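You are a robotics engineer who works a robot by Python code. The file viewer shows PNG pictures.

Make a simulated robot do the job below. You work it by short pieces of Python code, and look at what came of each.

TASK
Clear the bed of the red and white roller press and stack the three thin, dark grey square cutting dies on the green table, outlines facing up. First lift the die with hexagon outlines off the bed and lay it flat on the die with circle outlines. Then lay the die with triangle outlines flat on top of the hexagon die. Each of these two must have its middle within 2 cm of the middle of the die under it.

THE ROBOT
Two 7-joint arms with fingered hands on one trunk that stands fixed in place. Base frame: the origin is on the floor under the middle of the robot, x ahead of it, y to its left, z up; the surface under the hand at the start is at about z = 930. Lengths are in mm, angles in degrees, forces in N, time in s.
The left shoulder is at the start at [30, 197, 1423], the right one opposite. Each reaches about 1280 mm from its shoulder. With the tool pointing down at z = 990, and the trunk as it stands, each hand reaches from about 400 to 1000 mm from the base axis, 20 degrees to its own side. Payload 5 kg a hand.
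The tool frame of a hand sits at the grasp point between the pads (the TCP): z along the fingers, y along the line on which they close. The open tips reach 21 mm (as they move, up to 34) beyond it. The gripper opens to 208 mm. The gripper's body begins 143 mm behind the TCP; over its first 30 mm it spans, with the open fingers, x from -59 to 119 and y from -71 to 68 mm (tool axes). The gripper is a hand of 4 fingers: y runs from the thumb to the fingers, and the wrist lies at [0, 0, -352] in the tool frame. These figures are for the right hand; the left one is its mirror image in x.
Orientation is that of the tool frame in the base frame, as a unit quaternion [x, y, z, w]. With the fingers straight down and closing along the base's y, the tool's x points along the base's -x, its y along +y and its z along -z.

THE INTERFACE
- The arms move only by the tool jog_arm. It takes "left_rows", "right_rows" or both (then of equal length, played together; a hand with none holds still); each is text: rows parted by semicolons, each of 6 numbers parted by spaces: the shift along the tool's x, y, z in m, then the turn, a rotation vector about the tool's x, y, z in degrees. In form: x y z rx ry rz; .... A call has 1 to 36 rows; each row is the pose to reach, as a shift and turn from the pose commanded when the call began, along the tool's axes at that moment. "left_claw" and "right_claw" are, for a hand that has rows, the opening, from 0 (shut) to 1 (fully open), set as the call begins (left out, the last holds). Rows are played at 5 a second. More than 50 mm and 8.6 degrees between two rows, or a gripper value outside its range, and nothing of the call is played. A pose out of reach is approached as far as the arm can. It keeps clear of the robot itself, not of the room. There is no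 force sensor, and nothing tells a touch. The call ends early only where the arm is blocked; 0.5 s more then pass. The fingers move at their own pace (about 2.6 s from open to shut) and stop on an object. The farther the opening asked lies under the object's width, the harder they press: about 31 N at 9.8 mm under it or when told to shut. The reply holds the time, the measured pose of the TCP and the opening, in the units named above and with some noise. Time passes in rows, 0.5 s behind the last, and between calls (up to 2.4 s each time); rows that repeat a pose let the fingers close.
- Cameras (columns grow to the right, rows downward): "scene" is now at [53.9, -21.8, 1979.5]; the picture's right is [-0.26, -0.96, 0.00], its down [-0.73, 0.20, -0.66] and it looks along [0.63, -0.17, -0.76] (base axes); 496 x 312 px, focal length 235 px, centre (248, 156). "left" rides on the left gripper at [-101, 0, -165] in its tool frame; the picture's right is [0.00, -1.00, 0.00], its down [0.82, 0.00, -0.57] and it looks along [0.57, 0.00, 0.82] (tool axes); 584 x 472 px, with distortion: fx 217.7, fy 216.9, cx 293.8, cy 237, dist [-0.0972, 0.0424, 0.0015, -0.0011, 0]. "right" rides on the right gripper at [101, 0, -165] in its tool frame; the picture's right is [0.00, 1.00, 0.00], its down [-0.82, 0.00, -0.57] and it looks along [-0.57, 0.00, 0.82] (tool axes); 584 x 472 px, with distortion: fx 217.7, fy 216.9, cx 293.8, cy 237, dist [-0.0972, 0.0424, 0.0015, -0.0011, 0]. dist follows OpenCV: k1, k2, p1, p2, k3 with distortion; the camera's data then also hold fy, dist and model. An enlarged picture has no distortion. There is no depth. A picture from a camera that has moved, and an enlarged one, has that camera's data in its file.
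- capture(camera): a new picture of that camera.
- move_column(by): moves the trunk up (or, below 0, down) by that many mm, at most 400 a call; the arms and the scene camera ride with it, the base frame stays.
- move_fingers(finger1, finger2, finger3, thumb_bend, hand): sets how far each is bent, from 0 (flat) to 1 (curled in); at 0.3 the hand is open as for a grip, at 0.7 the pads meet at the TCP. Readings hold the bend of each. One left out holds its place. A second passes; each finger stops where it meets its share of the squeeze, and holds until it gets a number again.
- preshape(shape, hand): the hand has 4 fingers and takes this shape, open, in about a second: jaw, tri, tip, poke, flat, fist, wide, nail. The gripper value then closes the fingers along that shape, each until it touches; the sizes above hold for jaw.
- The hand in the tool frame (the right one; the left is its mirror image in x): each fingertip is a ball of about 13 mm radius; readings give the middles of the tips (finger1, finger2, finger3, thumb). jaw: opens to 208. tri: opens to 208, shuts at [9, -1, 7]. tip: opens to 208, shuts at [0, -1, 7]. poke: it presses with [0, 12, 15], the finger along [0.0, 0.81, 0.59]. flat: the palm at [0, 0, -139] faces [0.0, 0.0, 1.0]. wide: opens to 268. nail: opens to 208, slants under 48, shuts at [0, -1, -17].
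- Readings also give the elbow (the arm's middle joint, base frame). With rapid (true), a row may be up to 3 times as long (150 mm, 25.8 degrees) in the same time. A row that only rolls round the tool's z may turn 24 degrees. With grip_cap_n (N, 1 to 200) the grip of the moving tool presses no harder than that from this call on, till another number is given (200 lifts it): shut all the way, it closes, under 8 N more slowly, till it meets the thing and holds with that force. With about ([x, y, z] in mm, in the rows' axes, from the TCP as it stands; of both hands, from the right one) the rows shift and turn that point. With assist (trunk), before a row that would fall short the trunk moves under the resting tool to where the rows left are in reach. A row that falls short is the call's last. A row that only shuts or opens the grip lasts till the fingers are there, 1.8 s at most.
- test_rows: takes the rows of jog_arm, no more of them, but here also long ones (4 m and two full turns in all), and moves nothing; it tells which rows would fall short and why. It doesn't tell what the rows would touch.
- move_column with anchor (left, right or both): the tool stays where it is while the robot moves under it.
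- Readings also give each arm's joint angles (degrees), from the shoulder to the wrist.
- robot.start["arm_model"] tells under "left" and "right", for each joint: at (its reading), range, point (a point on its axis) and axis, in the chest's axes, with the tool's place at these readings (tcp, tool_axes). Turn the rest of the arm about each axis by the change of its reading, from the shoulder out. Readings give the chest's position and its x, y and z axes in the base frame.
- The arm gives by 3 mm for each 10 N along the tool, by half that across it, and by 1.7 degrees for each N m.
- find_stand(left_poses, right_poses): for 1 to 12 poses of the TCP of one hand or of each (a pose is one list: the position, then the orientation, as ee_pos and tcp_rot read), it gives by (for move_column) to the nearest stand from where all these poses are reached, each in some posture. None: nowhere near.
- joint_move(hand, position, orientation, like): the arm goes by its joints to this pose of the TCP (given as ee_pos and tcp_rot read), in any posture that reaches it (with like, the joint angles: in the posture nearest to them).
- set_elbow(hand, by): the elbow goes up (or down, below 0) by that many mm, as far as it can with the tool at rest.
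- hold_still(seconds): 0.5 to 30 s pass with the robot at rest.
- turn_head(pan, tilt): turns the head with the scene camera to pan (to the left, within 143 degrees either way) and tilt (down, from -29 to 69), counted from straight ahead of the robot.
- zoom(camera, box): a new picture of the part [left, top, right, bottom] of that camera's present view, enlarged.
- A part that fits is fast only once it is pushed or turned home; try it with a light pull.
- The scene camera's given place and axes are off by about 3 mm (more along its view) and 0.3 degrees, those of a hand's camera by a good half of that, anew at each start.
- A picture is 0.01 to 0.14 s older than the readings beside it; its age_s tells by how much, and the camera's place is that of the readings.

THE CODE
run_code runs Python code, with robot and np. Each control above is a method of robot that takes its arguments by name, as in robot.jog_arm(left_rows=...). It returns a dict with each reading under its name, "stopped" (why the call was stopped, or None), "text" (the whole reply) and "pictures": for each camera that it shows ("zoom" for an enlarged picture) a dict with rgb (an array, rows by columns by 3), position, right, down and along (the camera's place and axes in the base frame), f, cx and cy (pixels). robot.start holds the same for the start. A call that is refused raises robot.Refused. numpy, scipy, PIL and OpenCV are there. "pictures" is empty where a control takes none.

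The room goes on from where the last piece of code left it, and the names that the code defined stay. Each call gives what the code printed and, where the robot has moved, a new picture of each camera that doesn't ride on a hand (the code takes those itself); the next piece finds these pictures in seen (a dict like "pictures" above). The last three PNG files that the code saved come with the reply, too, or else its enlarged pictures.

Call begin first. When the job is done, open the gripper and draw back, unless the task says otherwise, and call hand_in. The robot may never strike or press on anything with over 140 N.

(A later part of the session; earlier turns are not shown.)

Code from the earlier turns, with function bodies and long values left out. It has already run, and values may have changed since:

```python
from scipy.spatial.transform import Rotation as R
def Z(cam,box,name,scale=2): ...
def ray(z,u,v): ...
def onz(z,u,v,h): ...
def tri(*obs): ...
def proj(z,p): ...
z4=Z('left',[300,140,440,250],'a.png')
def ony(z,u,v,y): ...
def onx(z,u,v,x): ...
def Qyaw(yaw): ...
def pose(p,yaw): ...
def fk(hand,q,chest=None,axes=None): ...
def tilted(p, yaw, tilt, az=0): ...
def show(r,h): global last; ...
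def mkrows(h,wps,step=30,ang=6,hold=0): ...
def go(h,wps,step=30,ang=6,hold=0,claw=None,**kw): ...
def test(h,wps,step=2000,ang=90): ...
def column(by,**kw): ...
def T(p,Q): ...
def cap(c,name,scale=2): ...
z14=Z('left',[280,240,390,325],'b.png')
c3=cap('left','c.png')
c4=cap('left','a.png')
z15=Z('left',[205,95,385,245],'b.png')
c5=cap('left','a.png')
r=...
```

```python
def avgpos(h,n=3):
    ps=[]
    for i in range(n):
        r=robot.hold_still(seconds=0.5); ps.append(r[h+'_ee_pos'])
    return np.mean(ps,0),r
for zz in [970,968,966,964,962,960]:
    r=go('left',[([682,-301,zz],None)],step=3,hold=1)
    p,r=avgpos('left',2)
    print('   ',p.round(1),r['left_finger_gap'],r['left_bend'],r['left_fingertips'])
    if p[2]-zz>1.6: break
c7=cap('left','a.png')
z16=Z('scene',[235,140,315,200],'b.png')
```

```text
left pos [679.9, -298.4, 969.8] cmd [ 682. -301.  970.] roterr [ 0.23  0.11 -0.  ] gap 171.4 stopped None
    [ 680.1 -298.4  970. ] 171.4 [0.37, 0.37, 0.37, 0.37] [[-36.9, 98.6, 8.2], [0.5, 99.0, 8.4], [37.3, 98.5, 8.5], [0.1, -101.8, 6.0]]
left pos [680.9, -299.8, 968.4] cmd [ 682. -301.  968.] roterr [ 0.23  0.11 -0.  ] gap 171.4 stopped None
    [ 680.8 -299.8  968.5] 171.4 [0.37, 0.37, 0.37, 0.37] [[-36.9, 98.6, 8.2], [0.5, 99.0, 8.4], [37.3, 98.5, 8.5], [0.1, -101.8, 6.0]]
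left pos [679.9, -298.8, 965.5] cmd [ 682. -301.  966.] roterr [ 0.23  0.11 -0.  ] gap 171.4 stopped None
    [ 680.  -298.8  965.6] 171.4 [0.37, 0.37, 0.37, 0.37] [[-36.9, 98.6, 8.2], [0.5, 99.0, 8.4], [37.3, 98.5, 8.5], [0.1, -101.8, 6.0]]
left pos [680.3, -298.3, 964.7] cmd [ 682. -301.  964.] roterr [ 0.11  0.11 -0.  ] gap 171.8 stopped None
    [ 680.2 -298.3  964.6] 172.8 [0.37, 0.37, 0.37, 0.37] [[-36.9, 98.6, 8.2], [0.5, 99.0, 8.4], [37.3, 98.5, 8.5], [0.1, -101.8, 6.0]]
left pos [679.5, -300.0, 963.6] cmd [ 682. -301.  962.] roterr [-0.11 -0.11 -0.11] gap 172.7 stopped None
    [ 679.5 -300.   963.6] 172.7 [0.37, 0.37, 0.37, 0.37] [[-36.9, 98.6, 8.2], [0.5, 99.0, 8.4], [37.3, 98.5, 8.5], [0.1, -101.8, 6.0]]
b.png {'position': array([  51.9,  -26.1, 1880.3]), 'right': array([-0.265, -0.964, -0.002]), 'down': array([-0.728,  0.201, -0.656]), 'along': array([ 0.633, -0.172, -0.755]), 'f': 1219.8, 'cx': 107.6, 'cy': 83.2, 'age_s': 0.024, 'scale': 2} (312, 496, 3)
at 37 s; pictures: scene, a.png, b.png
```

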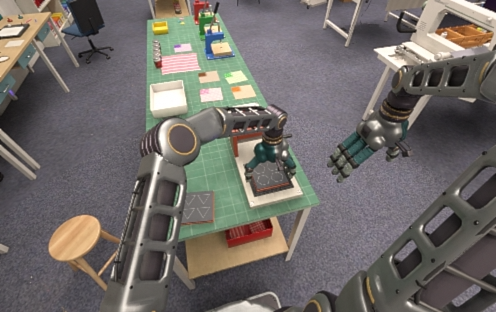

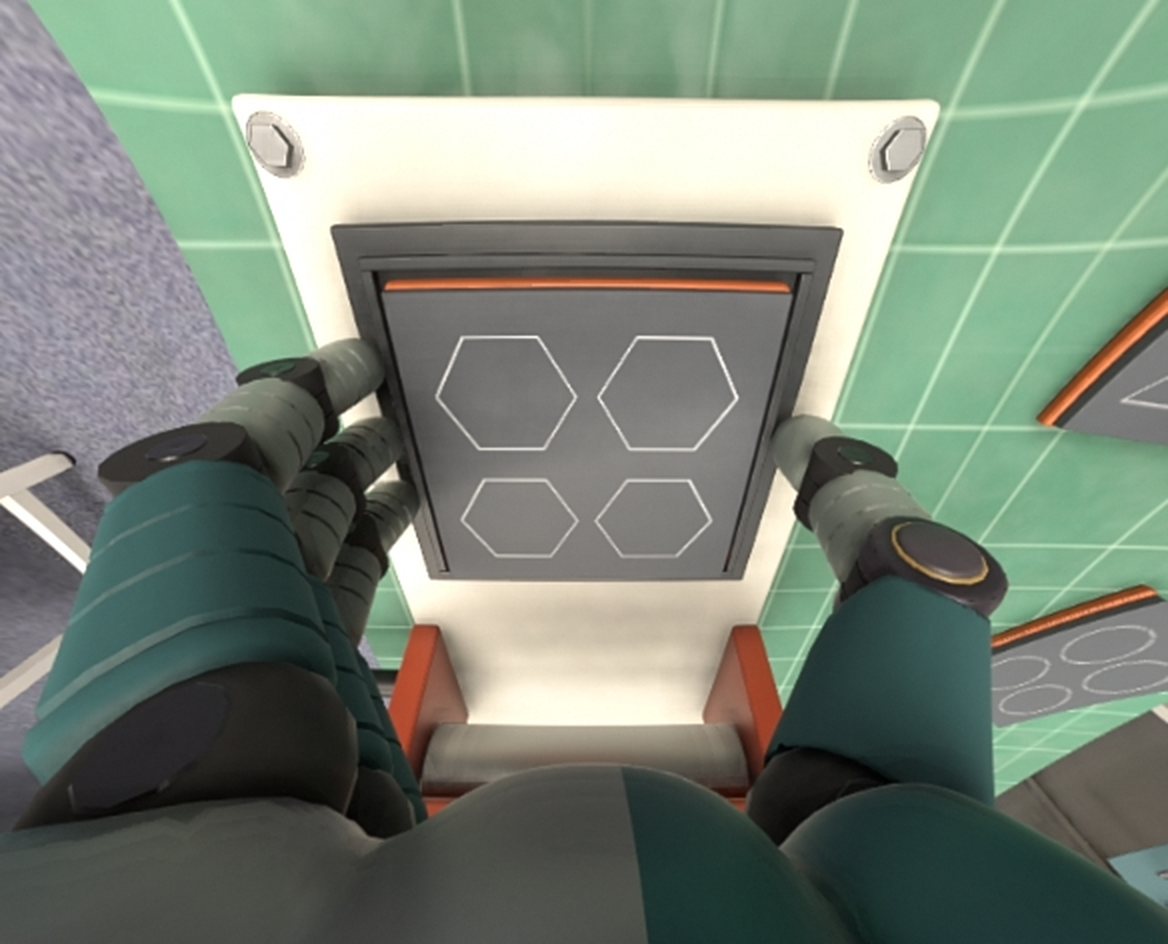

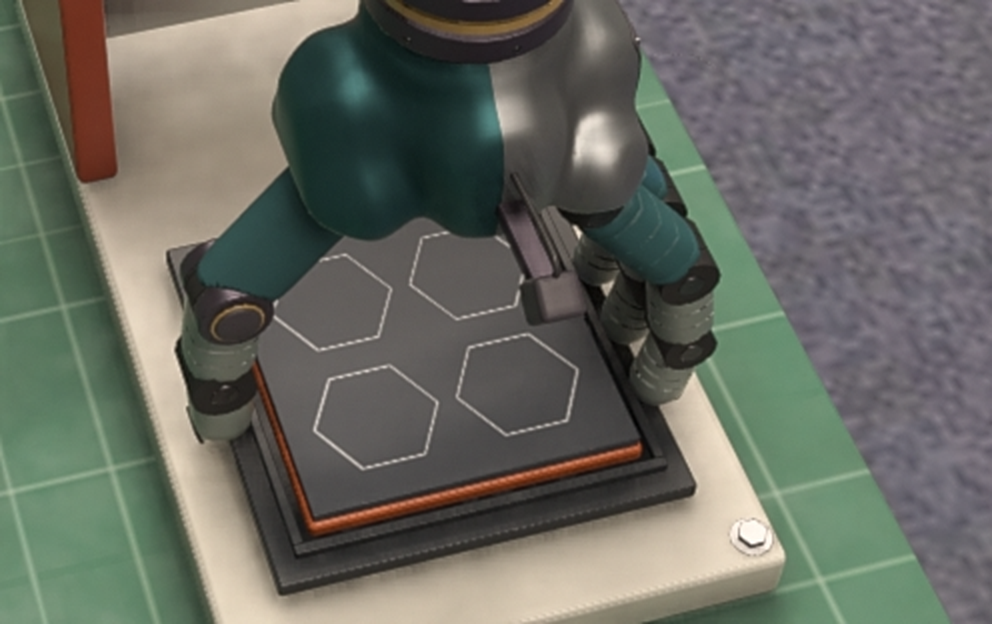

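```python
r=go('left',[([682,-301,970.3],None)],step=4,hold=1)
r=go('left',[([682,-301,970.3],None)],hold=8,claw=0.6,grip_cap_n=25)
print(r['text'])
c8=cap('left','a.png')
z16=Z('scene',[235,140,315,200],'b.png')
```

```text
left pos [680.6, -299.8, 971.2] cmd [ 682.  -301.   970.3] roterr [ 0.23  0.11 -0.  ] gap 172.4 stopped None
left pos [680.7, -300.9, 971.5] cmd [ 682.  -301.   970.3] roterr [ 0.8  0.  -0. ] gap 143.8 stopped None
time: 40.4
left_ee_pos: [680.7, -300.9, 971.5]
left_tcp_rot: [1.0, 0.0, 0.0, -0.007]
left_finger_gap: 143.8
left_shape: jaw
left_bend: [0.43, 0.43, 0.43, 0.42]
left_fingertips: [[-36.7, 84.3, 8.1], [-0.7, 83.9, 8.8], [37.7, 84.0, 8.2], [-0.3, -92.3, 6.6]]
left_joint angles: [-22.6, 72.6, 25.5, 66.7, -46.8, 65.3, -27.7]
left_elbow: [455.9, 49.0, 1489.8]
right_ee_pos: [478.4, -599.9, 1181.9]
right_tcp_rot: [0.001, 1.0, 0.0, -0.001]
right_finger_gap: 208.0
right_shape: jaw
right_bend: [0.3, 0.3, 0.3, 0.3]
right_fingertips: [[37.2, 116.1, 9.0], [-0.2, 115.6, 9.6], [-36.8, 115.6, 8.4], [0.1, -118.4, 6.1]]
right_joint angles: [32.7, 8.2, -1.6, 104.1, -19.4, 57.5, -115.2]
right_elbow: [122.6, -414.0, 1740.4]
left joints allow a turn about the tool's z of: [150.0, -250.0]
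trunk travel left (down, up): [-175.0, 315.0]
chest position: [3.2, -3.7, 1322.0]
chest axes: [[1.0, 0.0, -0.0035], [0.0, 1.0, 0.0033], [0.0035, -0.0033, 1.0]]
head pan, tilt: [-15.4, 48.8]
b.png {'position': array([  51.9,  -26.8, 1880.3]), 'right': array([-0.265, -0.964, -0.002]), 'down': array([-0.728,  0.201, -0.656]), 'along': array([ 0.633, -0.172, -0.755]), 'f': 1219.8, 'cx': 107.6, 'cy': 83.2, 'age_s': 0.022, 'scale': 2} (312, 496, 3)
at 40 s; pictures: scene, a.png, b.png
```

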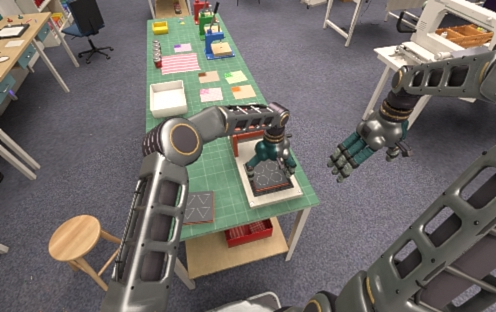

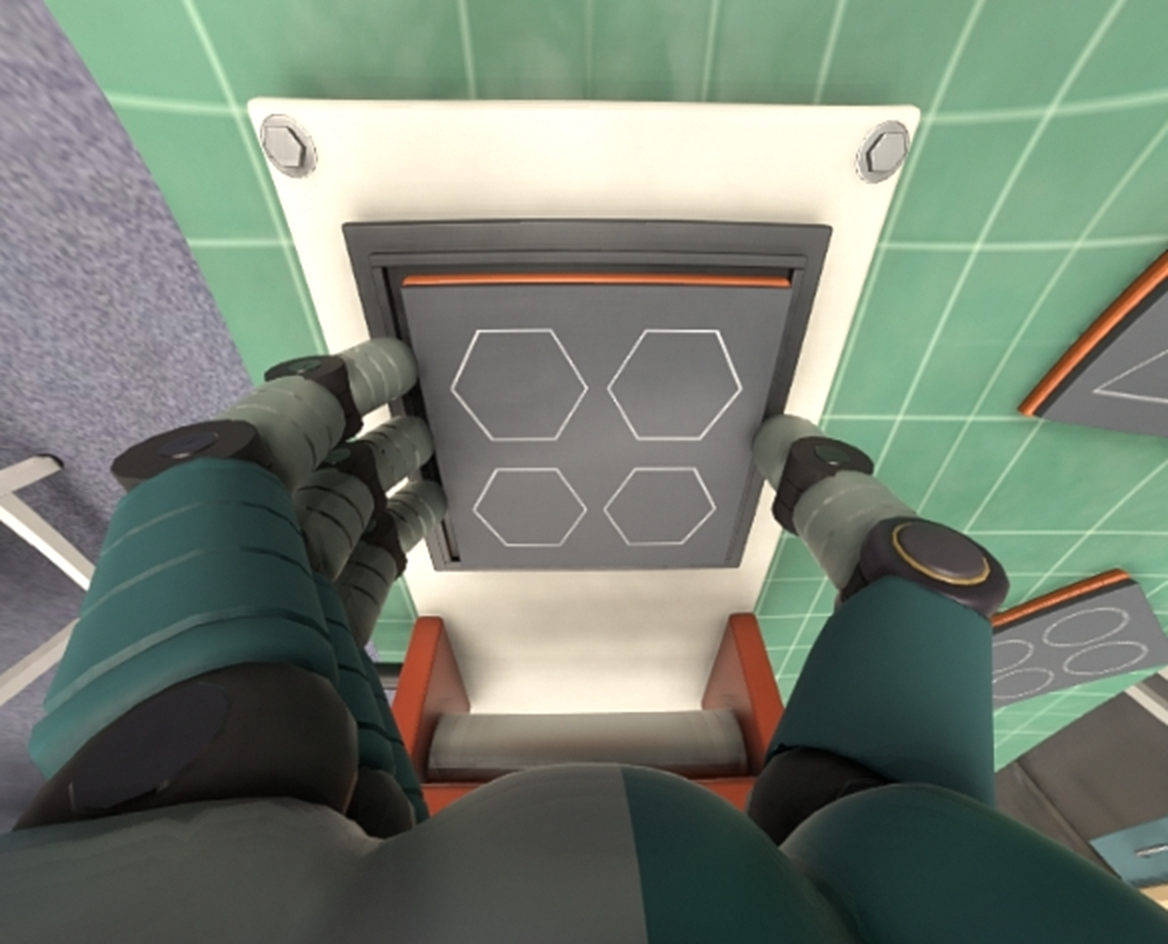

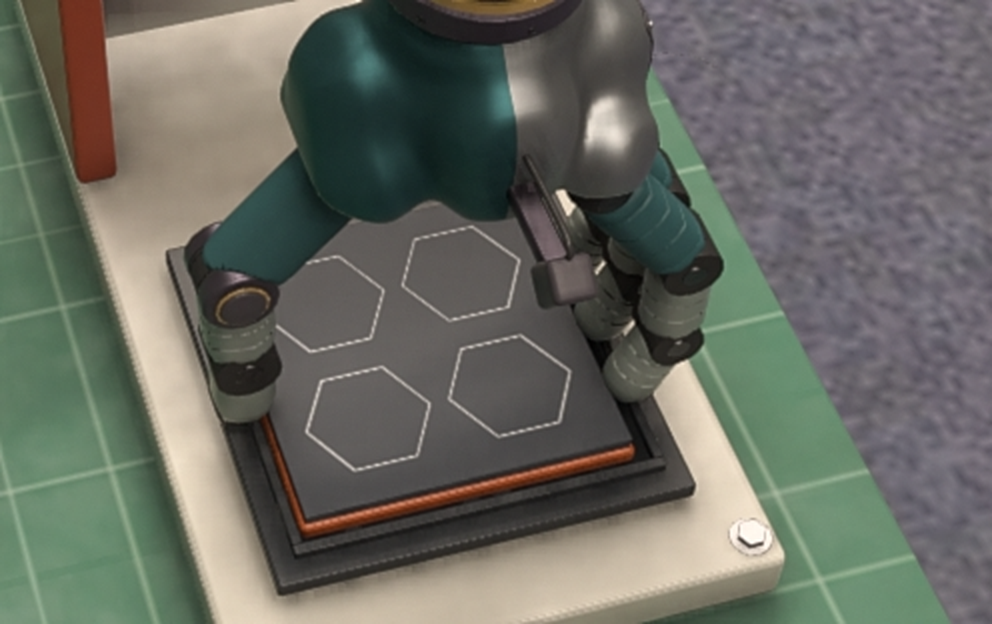

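```python
za=Z('left',[170,150,260,270],'a.png')
zb=Z('left',[350,180,440,270],'b.png')
c=cap('right','c.png')
```

```text
a.png {'position': array([ 580.5, -304.7, 1138. ]), 'right': array([-0.006,  1.   ,  0.015]), 'down': array([ 0.821, -0.004,  0.571]), 'along': array([ 0.571,  0.016, -0.821]), 'f': 826.8, 'cx': 600.8, 'cy': 345.7, 'age_s': 0.044, 'scale': 2} (475, 584, 3)
b.png {'position': array([ 580.5, -304.7, 1138. ]), 'right': array([-0.006,  1.   ,  0.015]), 'down': array([ 0.821, -0.004,  0.571]), 'along': array([ 0.571,  0.016, -0.821]), 'f': 1094.9, 'cx': -235.5, 'cy': 302.1, 'age_s': 0.044, 'scale': 2} (475, 584, 3)
at 40 s; pictures: a.png, b.png, c.png
```

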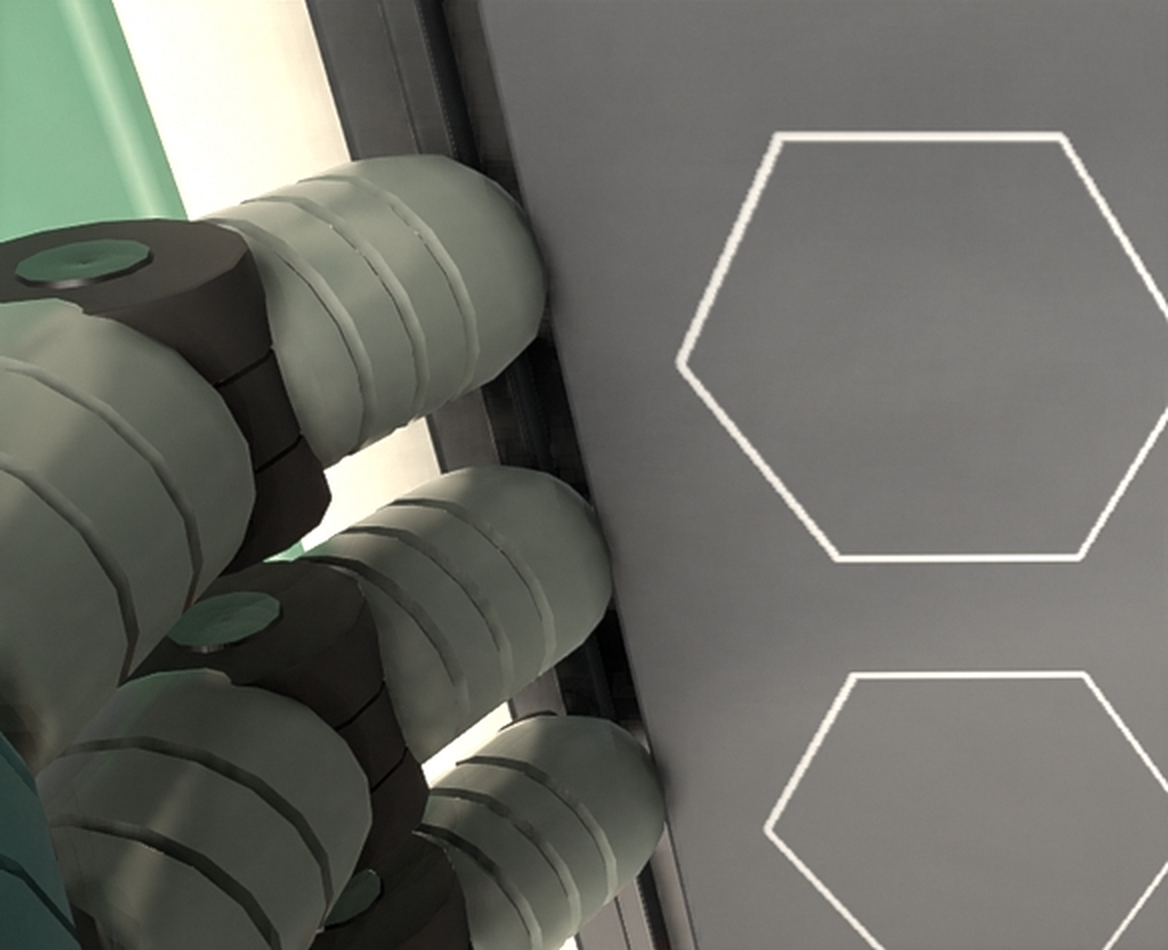

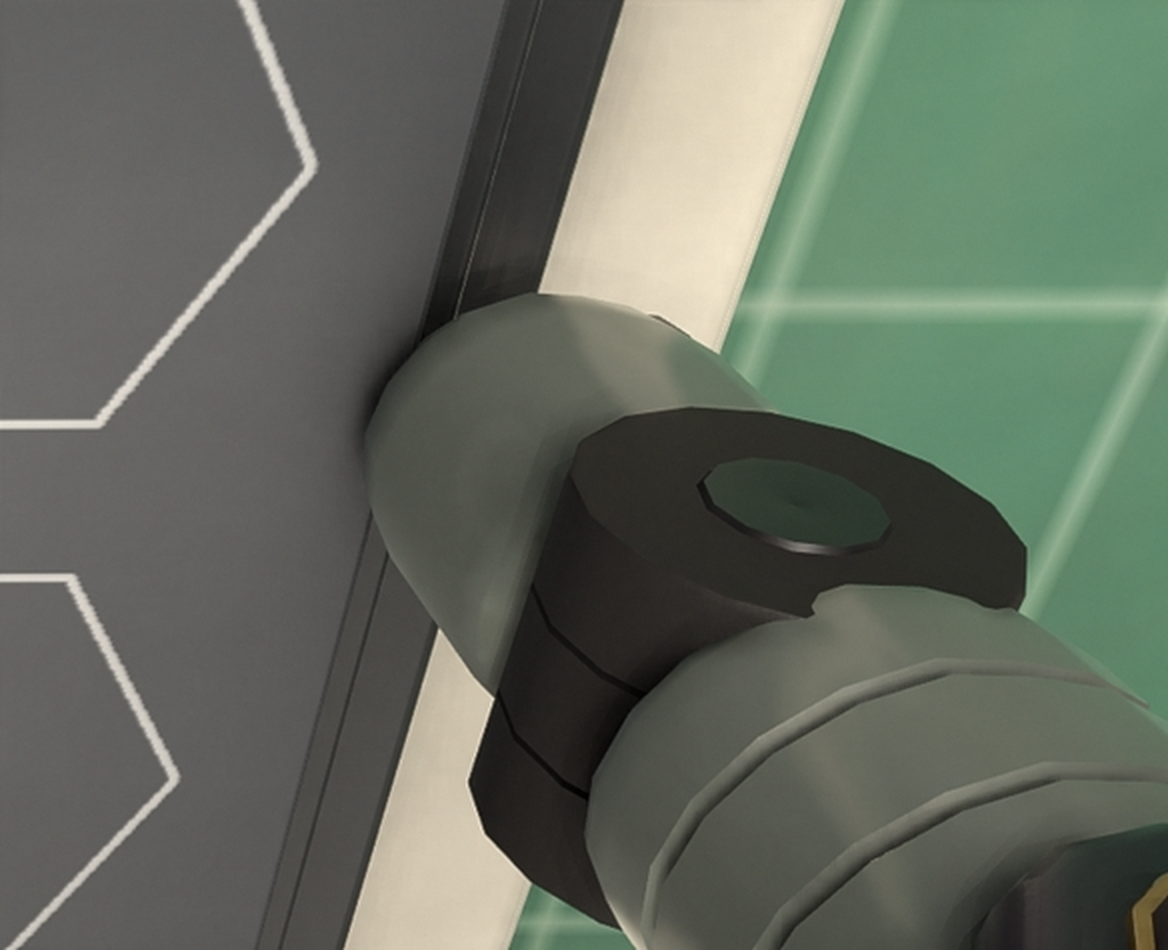

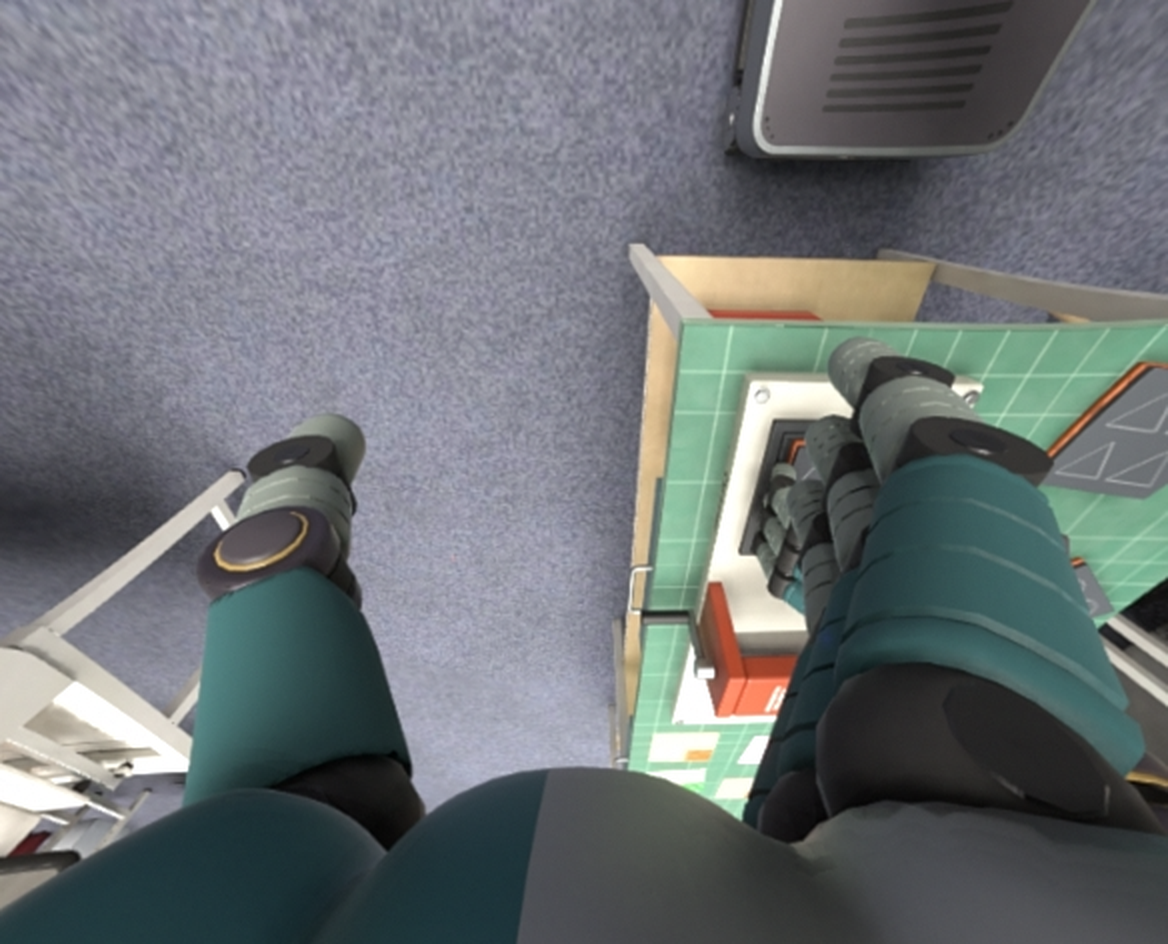

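```python
r=go('left',[([682,-301,978.5],None)],step=2,hold=3)
print(r['left_bend'],r['left_fingertips'])
c9=cap('left','a.png')
z16=Z('scene',[235,140,315,200],'b.png')
```

```text
left pos [679.8, -301.0, 979.4] cmd [ 682.  -301.   978.5] roterr [-0.    0.11 -0.  ] gap 117.4 stopped None
[0.47, 0.47, 0.47, 0.47] [[-36.8, 71.8, 8.3], [0.0, 72.1, 8.4], [36.9, 71.9, 7.9], [0.1, -74.3, 5.8]]
b.png {'position': array([  51.9,  -26.2, 1880.3]), 'right': array([-0.265, -0.964, -0.002]), 'down': array([-0.728,  0.201, -0.656]), 'along': array([ 0.633, -0.172, -0.755]), 'f': 1219.8, 'cx': 107.6, 'cy': 83.2, 'age_s': 0.04, 'scale': 2} (312, 496, 3)
at 42 s; pictures: scene, a.png, b.png
```

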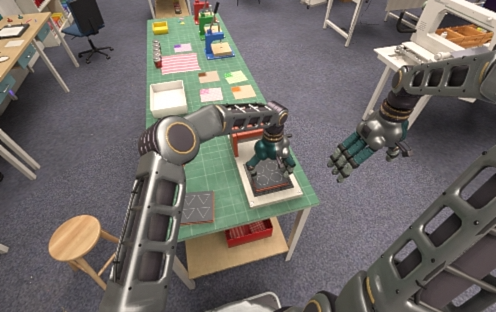

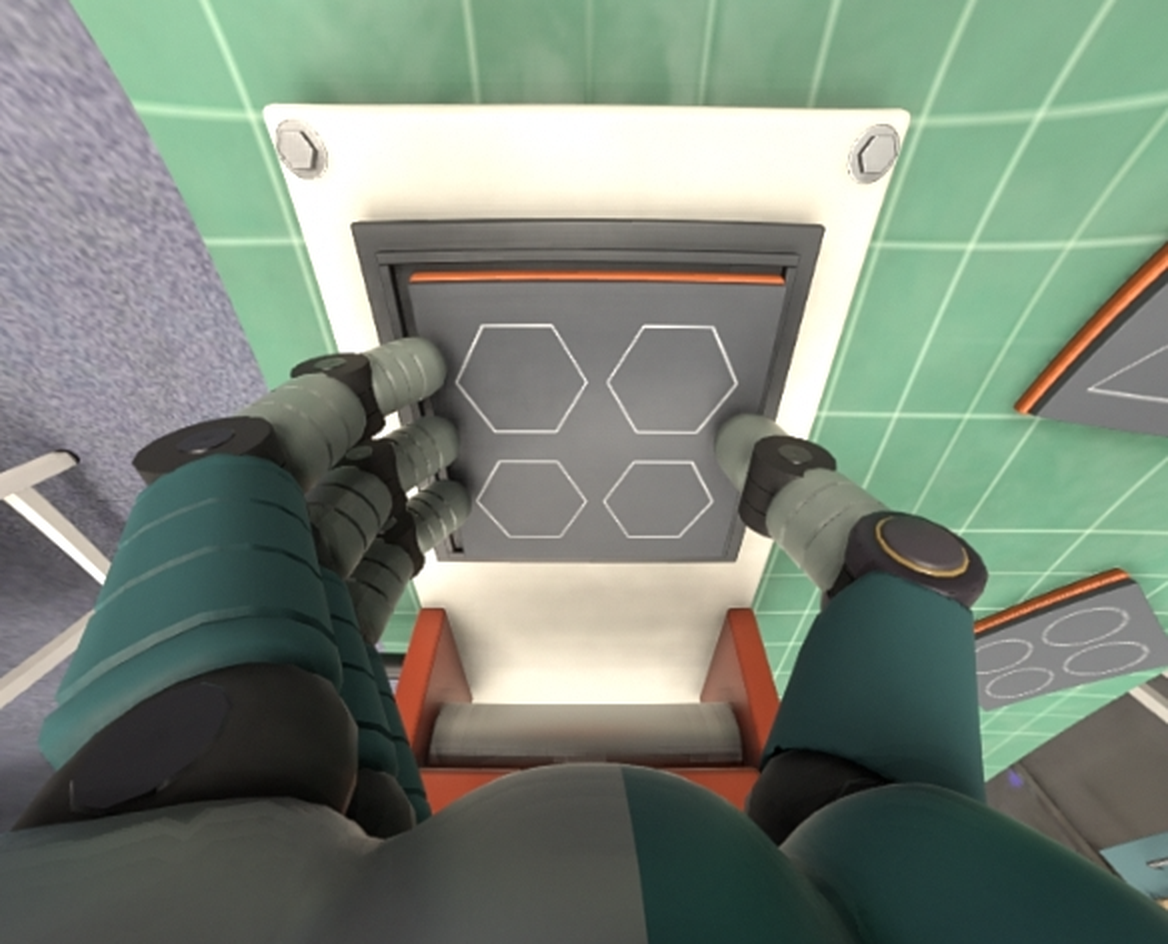

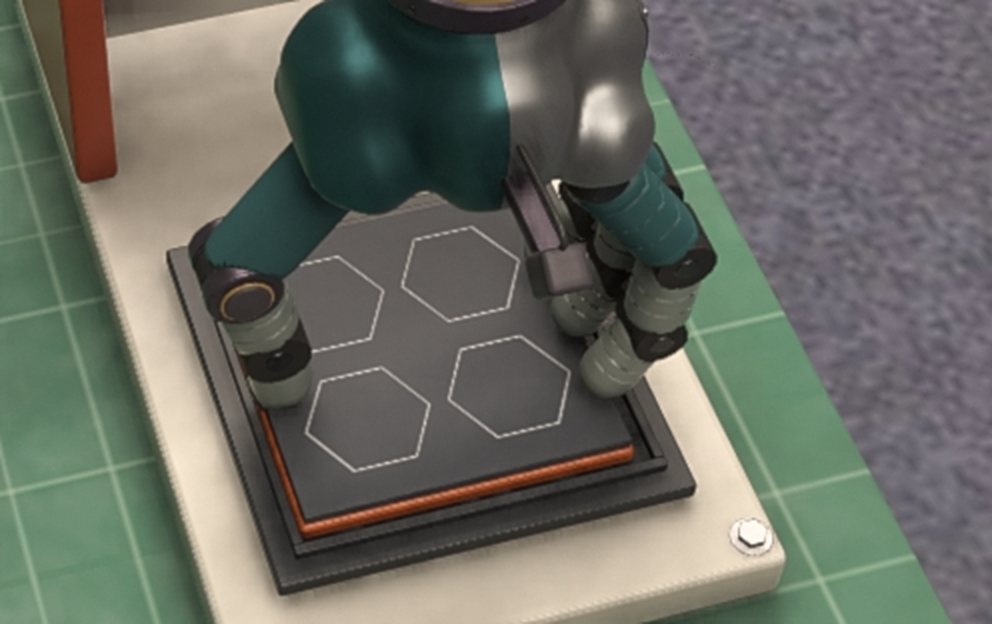

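```python
r=go('left',[([682,-301,990],None)],step=6,hold=1)
Qp=R.from_euler('x',-1.1,degrees=True)*Qyaw(-180)
r=go('left',[([684,-298,990],Qp)],hold=5,claw=0.80)
print(r['left_fingertips'])
for zz in [975,971,969,967.5]:
    r=go('left',[([684,-298,zz],None)],step=4,hold=2)
    print('   ',r['left_fingertips'])
c=cap('left','a.png')
za=Z('left',[170,150,260,270],'b.png')
zb=Z('left',[350,180,440,270],'c.png')
```

```text
left pos [680.6, -300.9, 990.3] cmd [ 682. -301.  990.] roterr [-0.    0.11 -0.  ] gap 125.4 stopped None
left pos [683.1, -297.8, 989.9] cmd [ 684. -298.  990.] roterr [ 0.18 -0.11  0.  ] gap 164.6 stopped None
[[-37.5, 94.7, 8.5], [-0.9, 95.2, 9.1], [37.2, 94.5, 9.0], [-0.5, -98.3, 6.7]]
left pos [681.8, -296.8, 974.1] cmd [ 684. -298.  975.] roterr [ 0.18 -0.11  0.  ] gap 164.6 stopped None
    [[-37.5, 94.7, 8.5], [-0.9, 95.2, 9.1], [37.2, 94.5, 9.0], [-0.5, -98.3, 6.7]]
left pos [682.7, -296.6, 971.1] cmd [ 684. -298.  971.] roterr [ 0.18 -0.11  0.  ] gap 164.6 stopped None
    [[-37.5, 94.7, 8.5], [-0.9, 95.2, 9.1], [37.2, 94.5, 9.0], [-0.5, -98.3, 6.7]]
left pos [682.6, -296.2, 967.8] cmd [ 684. -298.  969.] roterr [ 0.18 -0.11  0.  ] gap 164.6 stopped None
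    [[-37.5, 94.7, 8.5], [-0.9, 95.2, 9.1], [37.2, 94.5, 9.0], [-0.5, -98.3, 6.7]]
left pos [681.4, -296.8, 966.2] cmd [ 684.  -298.   967.5] roterr [ 0.07 -0.11  0.  ] gap 164.7 stopped None
    [[-36.6, 96.5, 8.7], [0.1, 96.8, 9.3], [36.7, 96.3, 7.6], [-0.5, -98.3, 6.7]]
b.png {'position': array([ 582.1, -292.9, 1133.4]), 'right': array([-0.004,  1.   , -0.017]), 'down': array([0.819, 0.013, 0.573]), 'along': array([ 0.574, -0.012, -0.819]), 'f': 826.8, 'cx': 600.8, 'cy': 345.7, 'age_s': 0.014, 'scale': 2} (475, 584, 3)
c.png {'position': array([ 582.1, -292.9, 1133.4]), 'right': array([-0.004,  1.   , -0.017]), 'down': array([0.819, 0.013, 0.573]), 'along': array([ 0.574, -0.012, -0.819]), 'f': 1094.9, 'cx': -235.5, 'cy': 302.1, 'age_s': 0.014, 'scale': 2} (475, 584, 3)
at 48 s; pictures: scene, a.png, b.png, c.png
```

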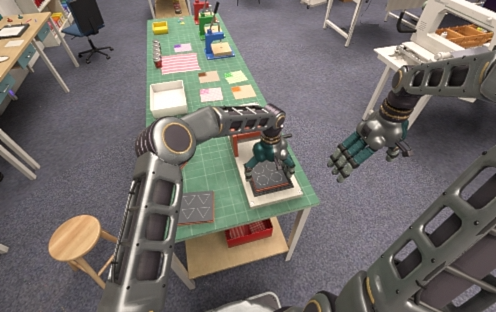

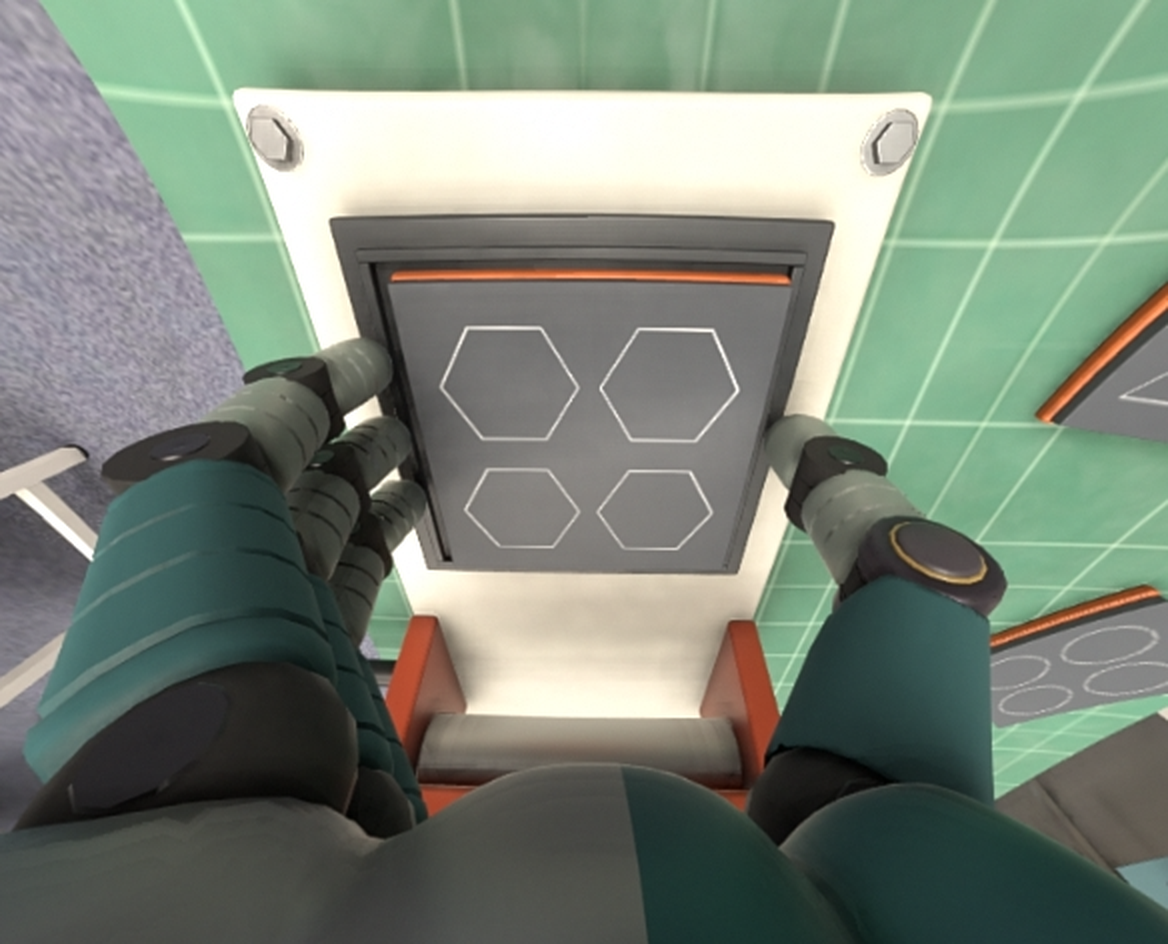

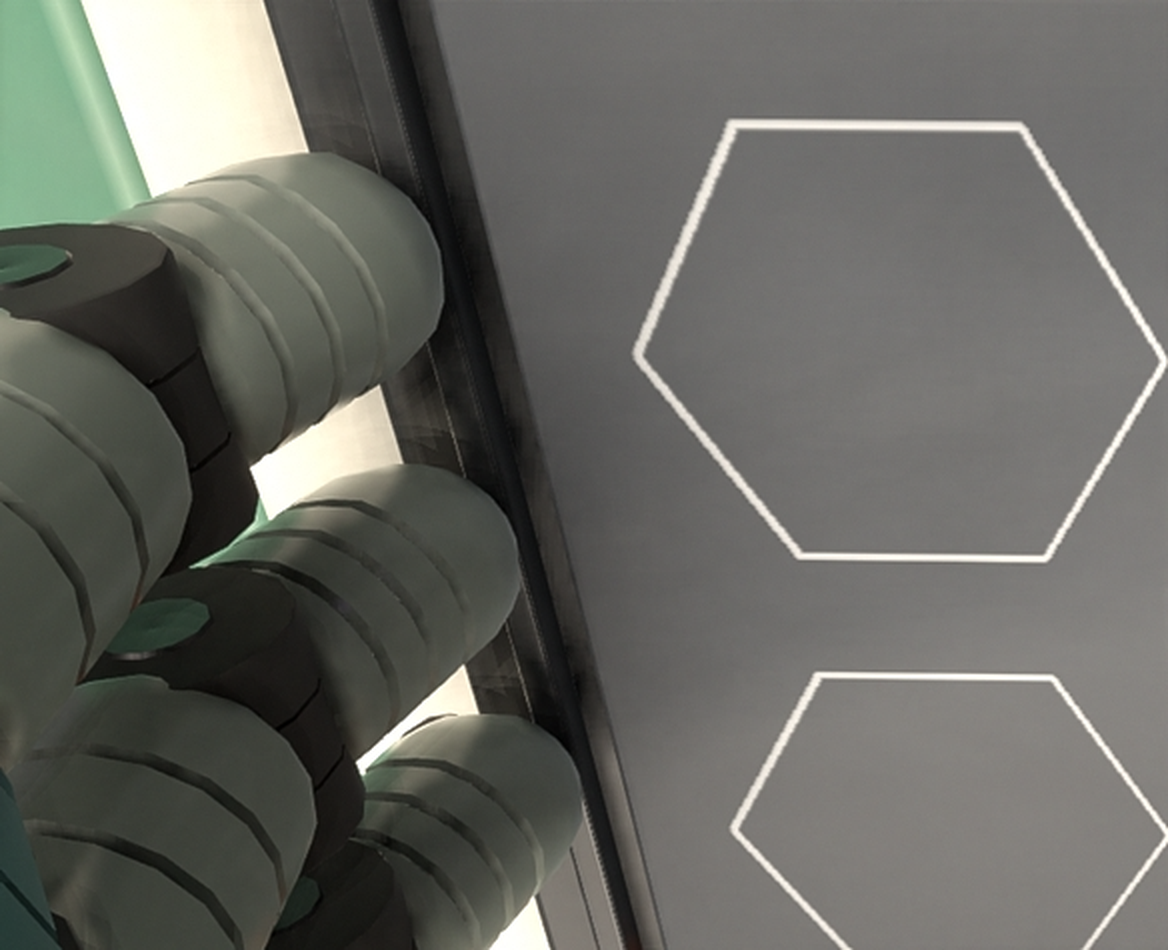

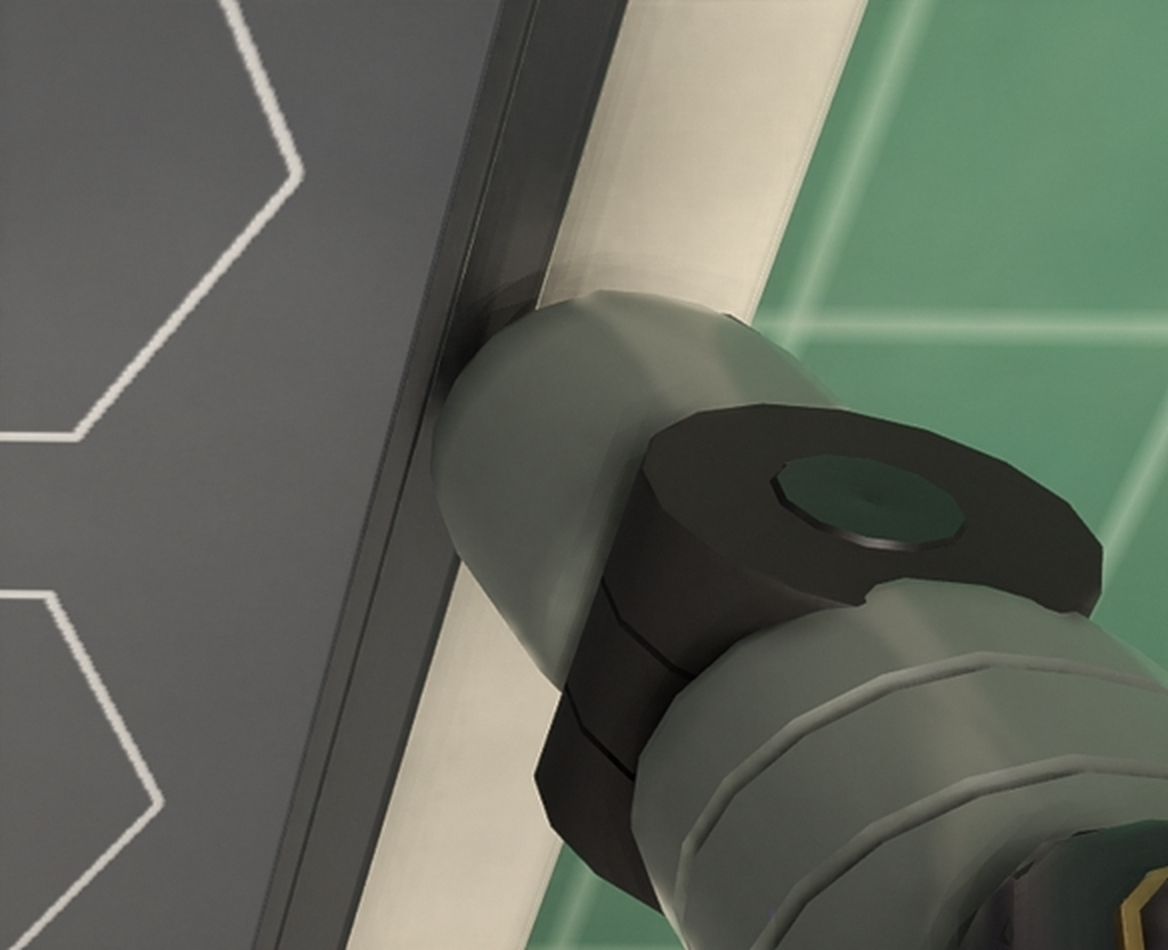

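```python
r=go('left',[([684,-298,967.5],None)],hold=8,claw=0.66,grip_cap_n=25)
print(r['left_bend'],r['left_fingertips'])
c=cap('left','a.png')
za=Z('left',[170,150,260,270],'b.png')
zb=Z('left',[350,180,440,270],'c.png')
```

```text
left pos [682.3, -295.8, 968.0] cmd [ 684.  -298.   967.5] roterr [ 0.18 -0.11  0.  ] gap 149.6 stopped None
[0.41, 0.41, 0.41, 0.41] [[-36.4, 88.3, 7.2], [-0.6, 87.9, 8.4], [36.9, 88.1, 7.4], [-0.5, -90.9, 6.6]]
b.png {'position': array([ 581.8, -294.5, 1134. ]), 'right': array([-0.004,  1.   , -0.014]), 'down': array([0.82 , 0.011, 0.573]), 'along': array([ 0.573, -0.009, -0.82 ]), 'f': 826.8, 'cx': 600.8, 'cy': 345.7, 'age_s': 0.015, 'scale': 2} (475, 584, 3)
c.png {'position': array([ 581.8, -294.5, 1134. ]), 'right': array([-0.004,  1.   , -0.014]), 'down': array([0.82 , 0.011, 0.573]), 'along': array([ 0.573, -0.009, -0.82 ]), 'f': 1094.9, 'cx': -235.5, 'cy': 302.1, 'age_s': 0.015, 'scale': 2} (475, 584, 3)
at 51 s; pictures: scene, a.png, b.png, c.png
```

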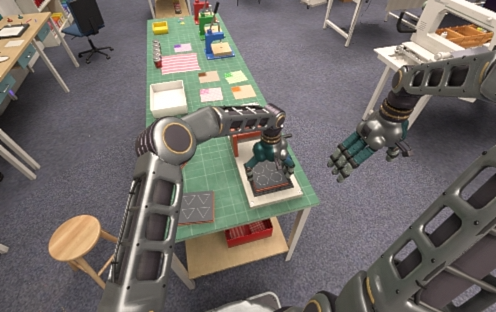

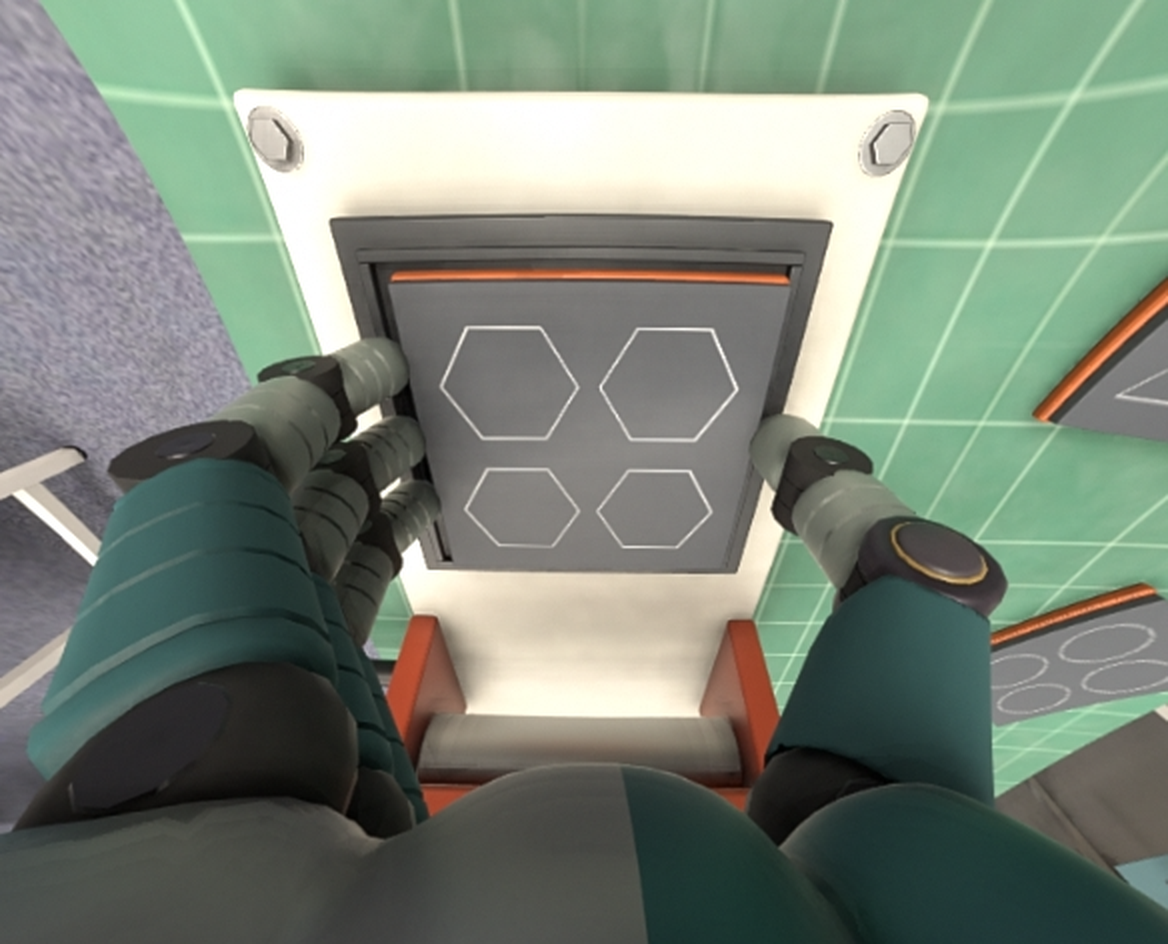

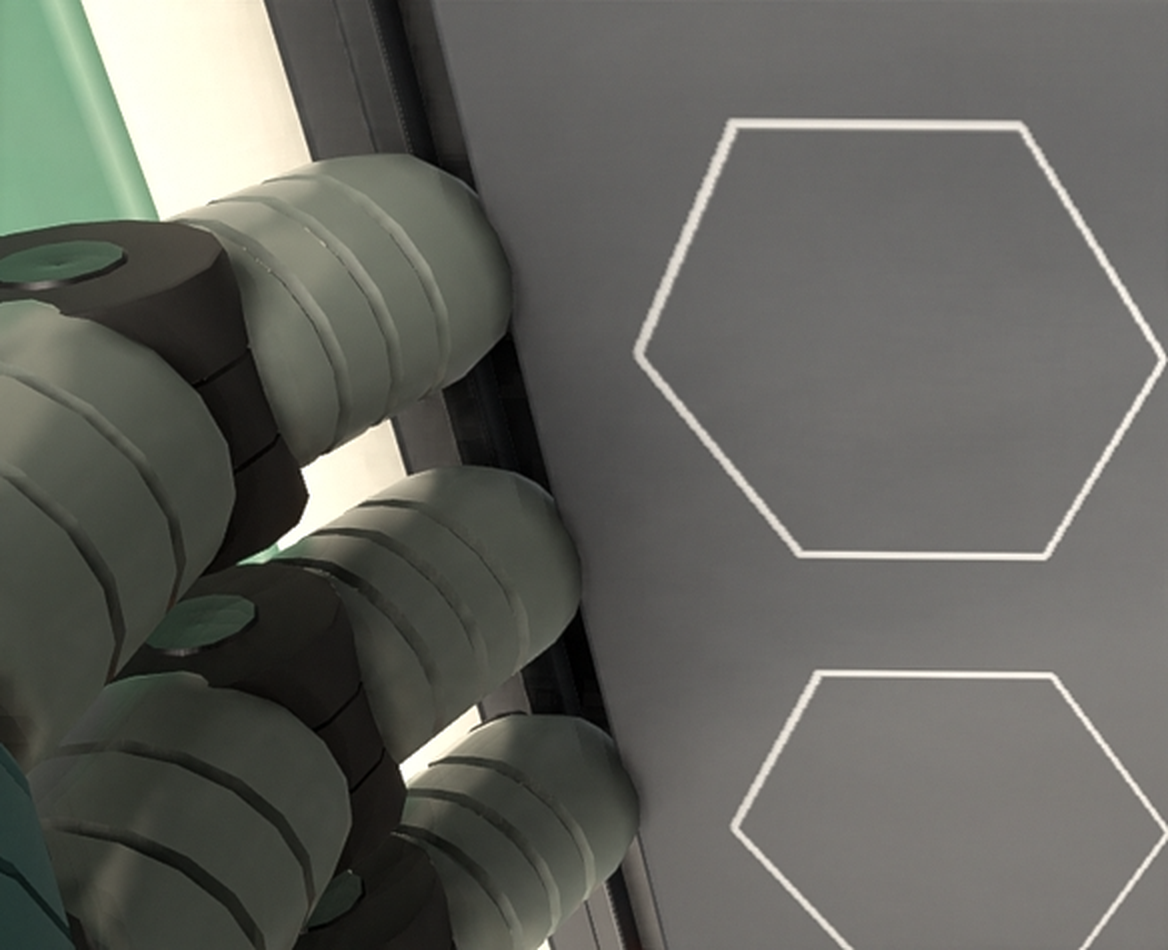

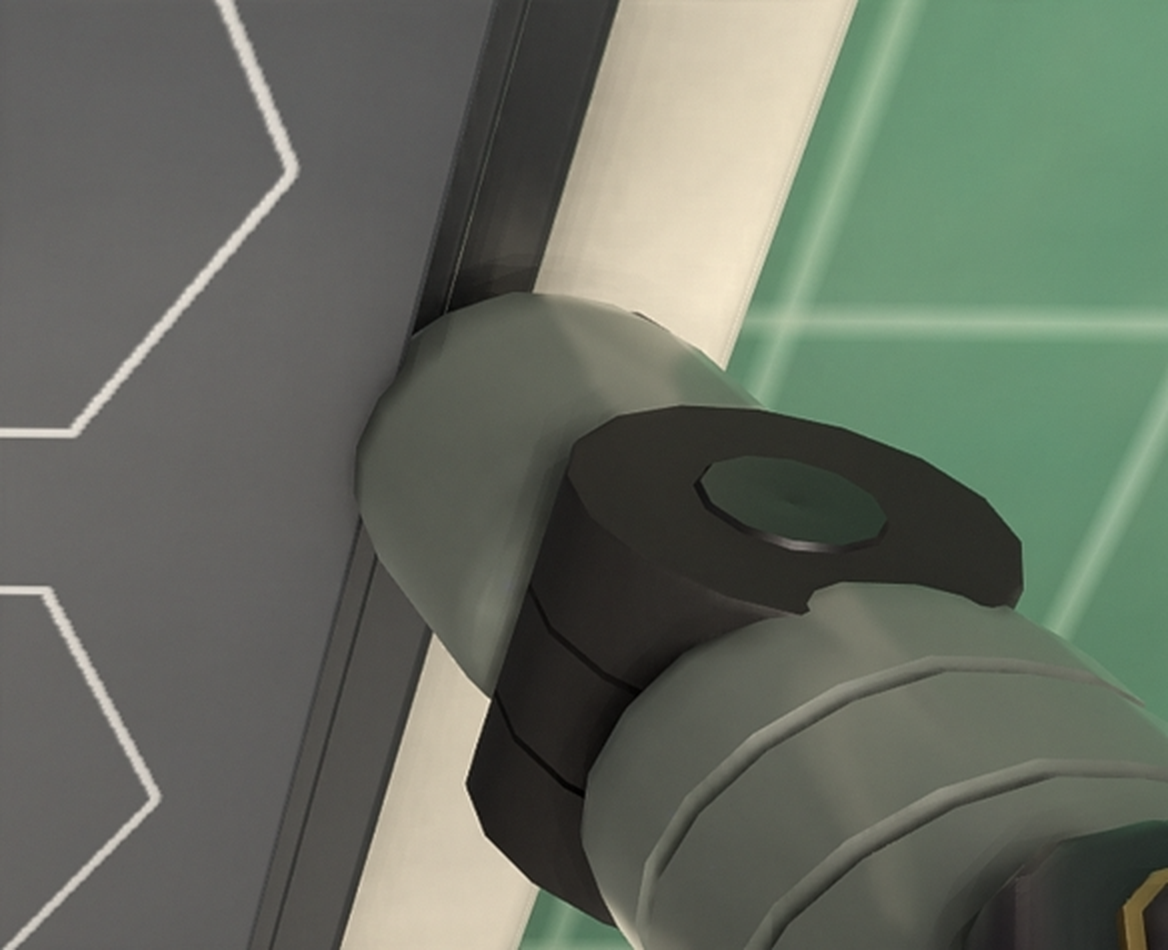

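```python
r=go('left',[([684,-298,973],None)],step=1.5,hold=2)
print(r['left_bend'],r['left_fingertips'])
c10=cap('left','a.png')
for i in range(3):
    r=robot.hold_still(seconds=1.5); print(r['left_finger_gap'],r['left_ee_pos'])
c11=cap('left','b.png')
z16=Z('scene',[235,140,315,200],'c.png')
```

```text
left pos [683.1, -297.2, 972.1] cmd [ 684. -298.  973.] roterr [ 0.18 -0.11  0.  ] gap 148.3 stopped None
[0.41, 0.41, 0.41, 0.42] [[-37.4, 86.6, 8.5], [0.0, 86.7, 7.9], [36.9, 87.0, 9.4], [-0.5, -90.9, 6.6]]
148.3 [683.0, -297.2, 972.0]
148.3 [683.0, -297.2, 972.0]
148.3 [683.0, -297.2, 972.0]
c.png {'position': array([  52.4,  -26.2, 1879.8]), 'right': array([-0.265, -0.964, -0.002]), 'down': array([-0.728,  0.201, -0.655]), 'along': array([ 0.632, -0.172, -0.755]), 'f': 1219.8, 'cx': 107.6, 'cy': 83.2, 'age_s': 0.028, 'scale': 2} (312, 496, 3)
at 57 s; pictures: scene, a.png, b.png, c.png
```

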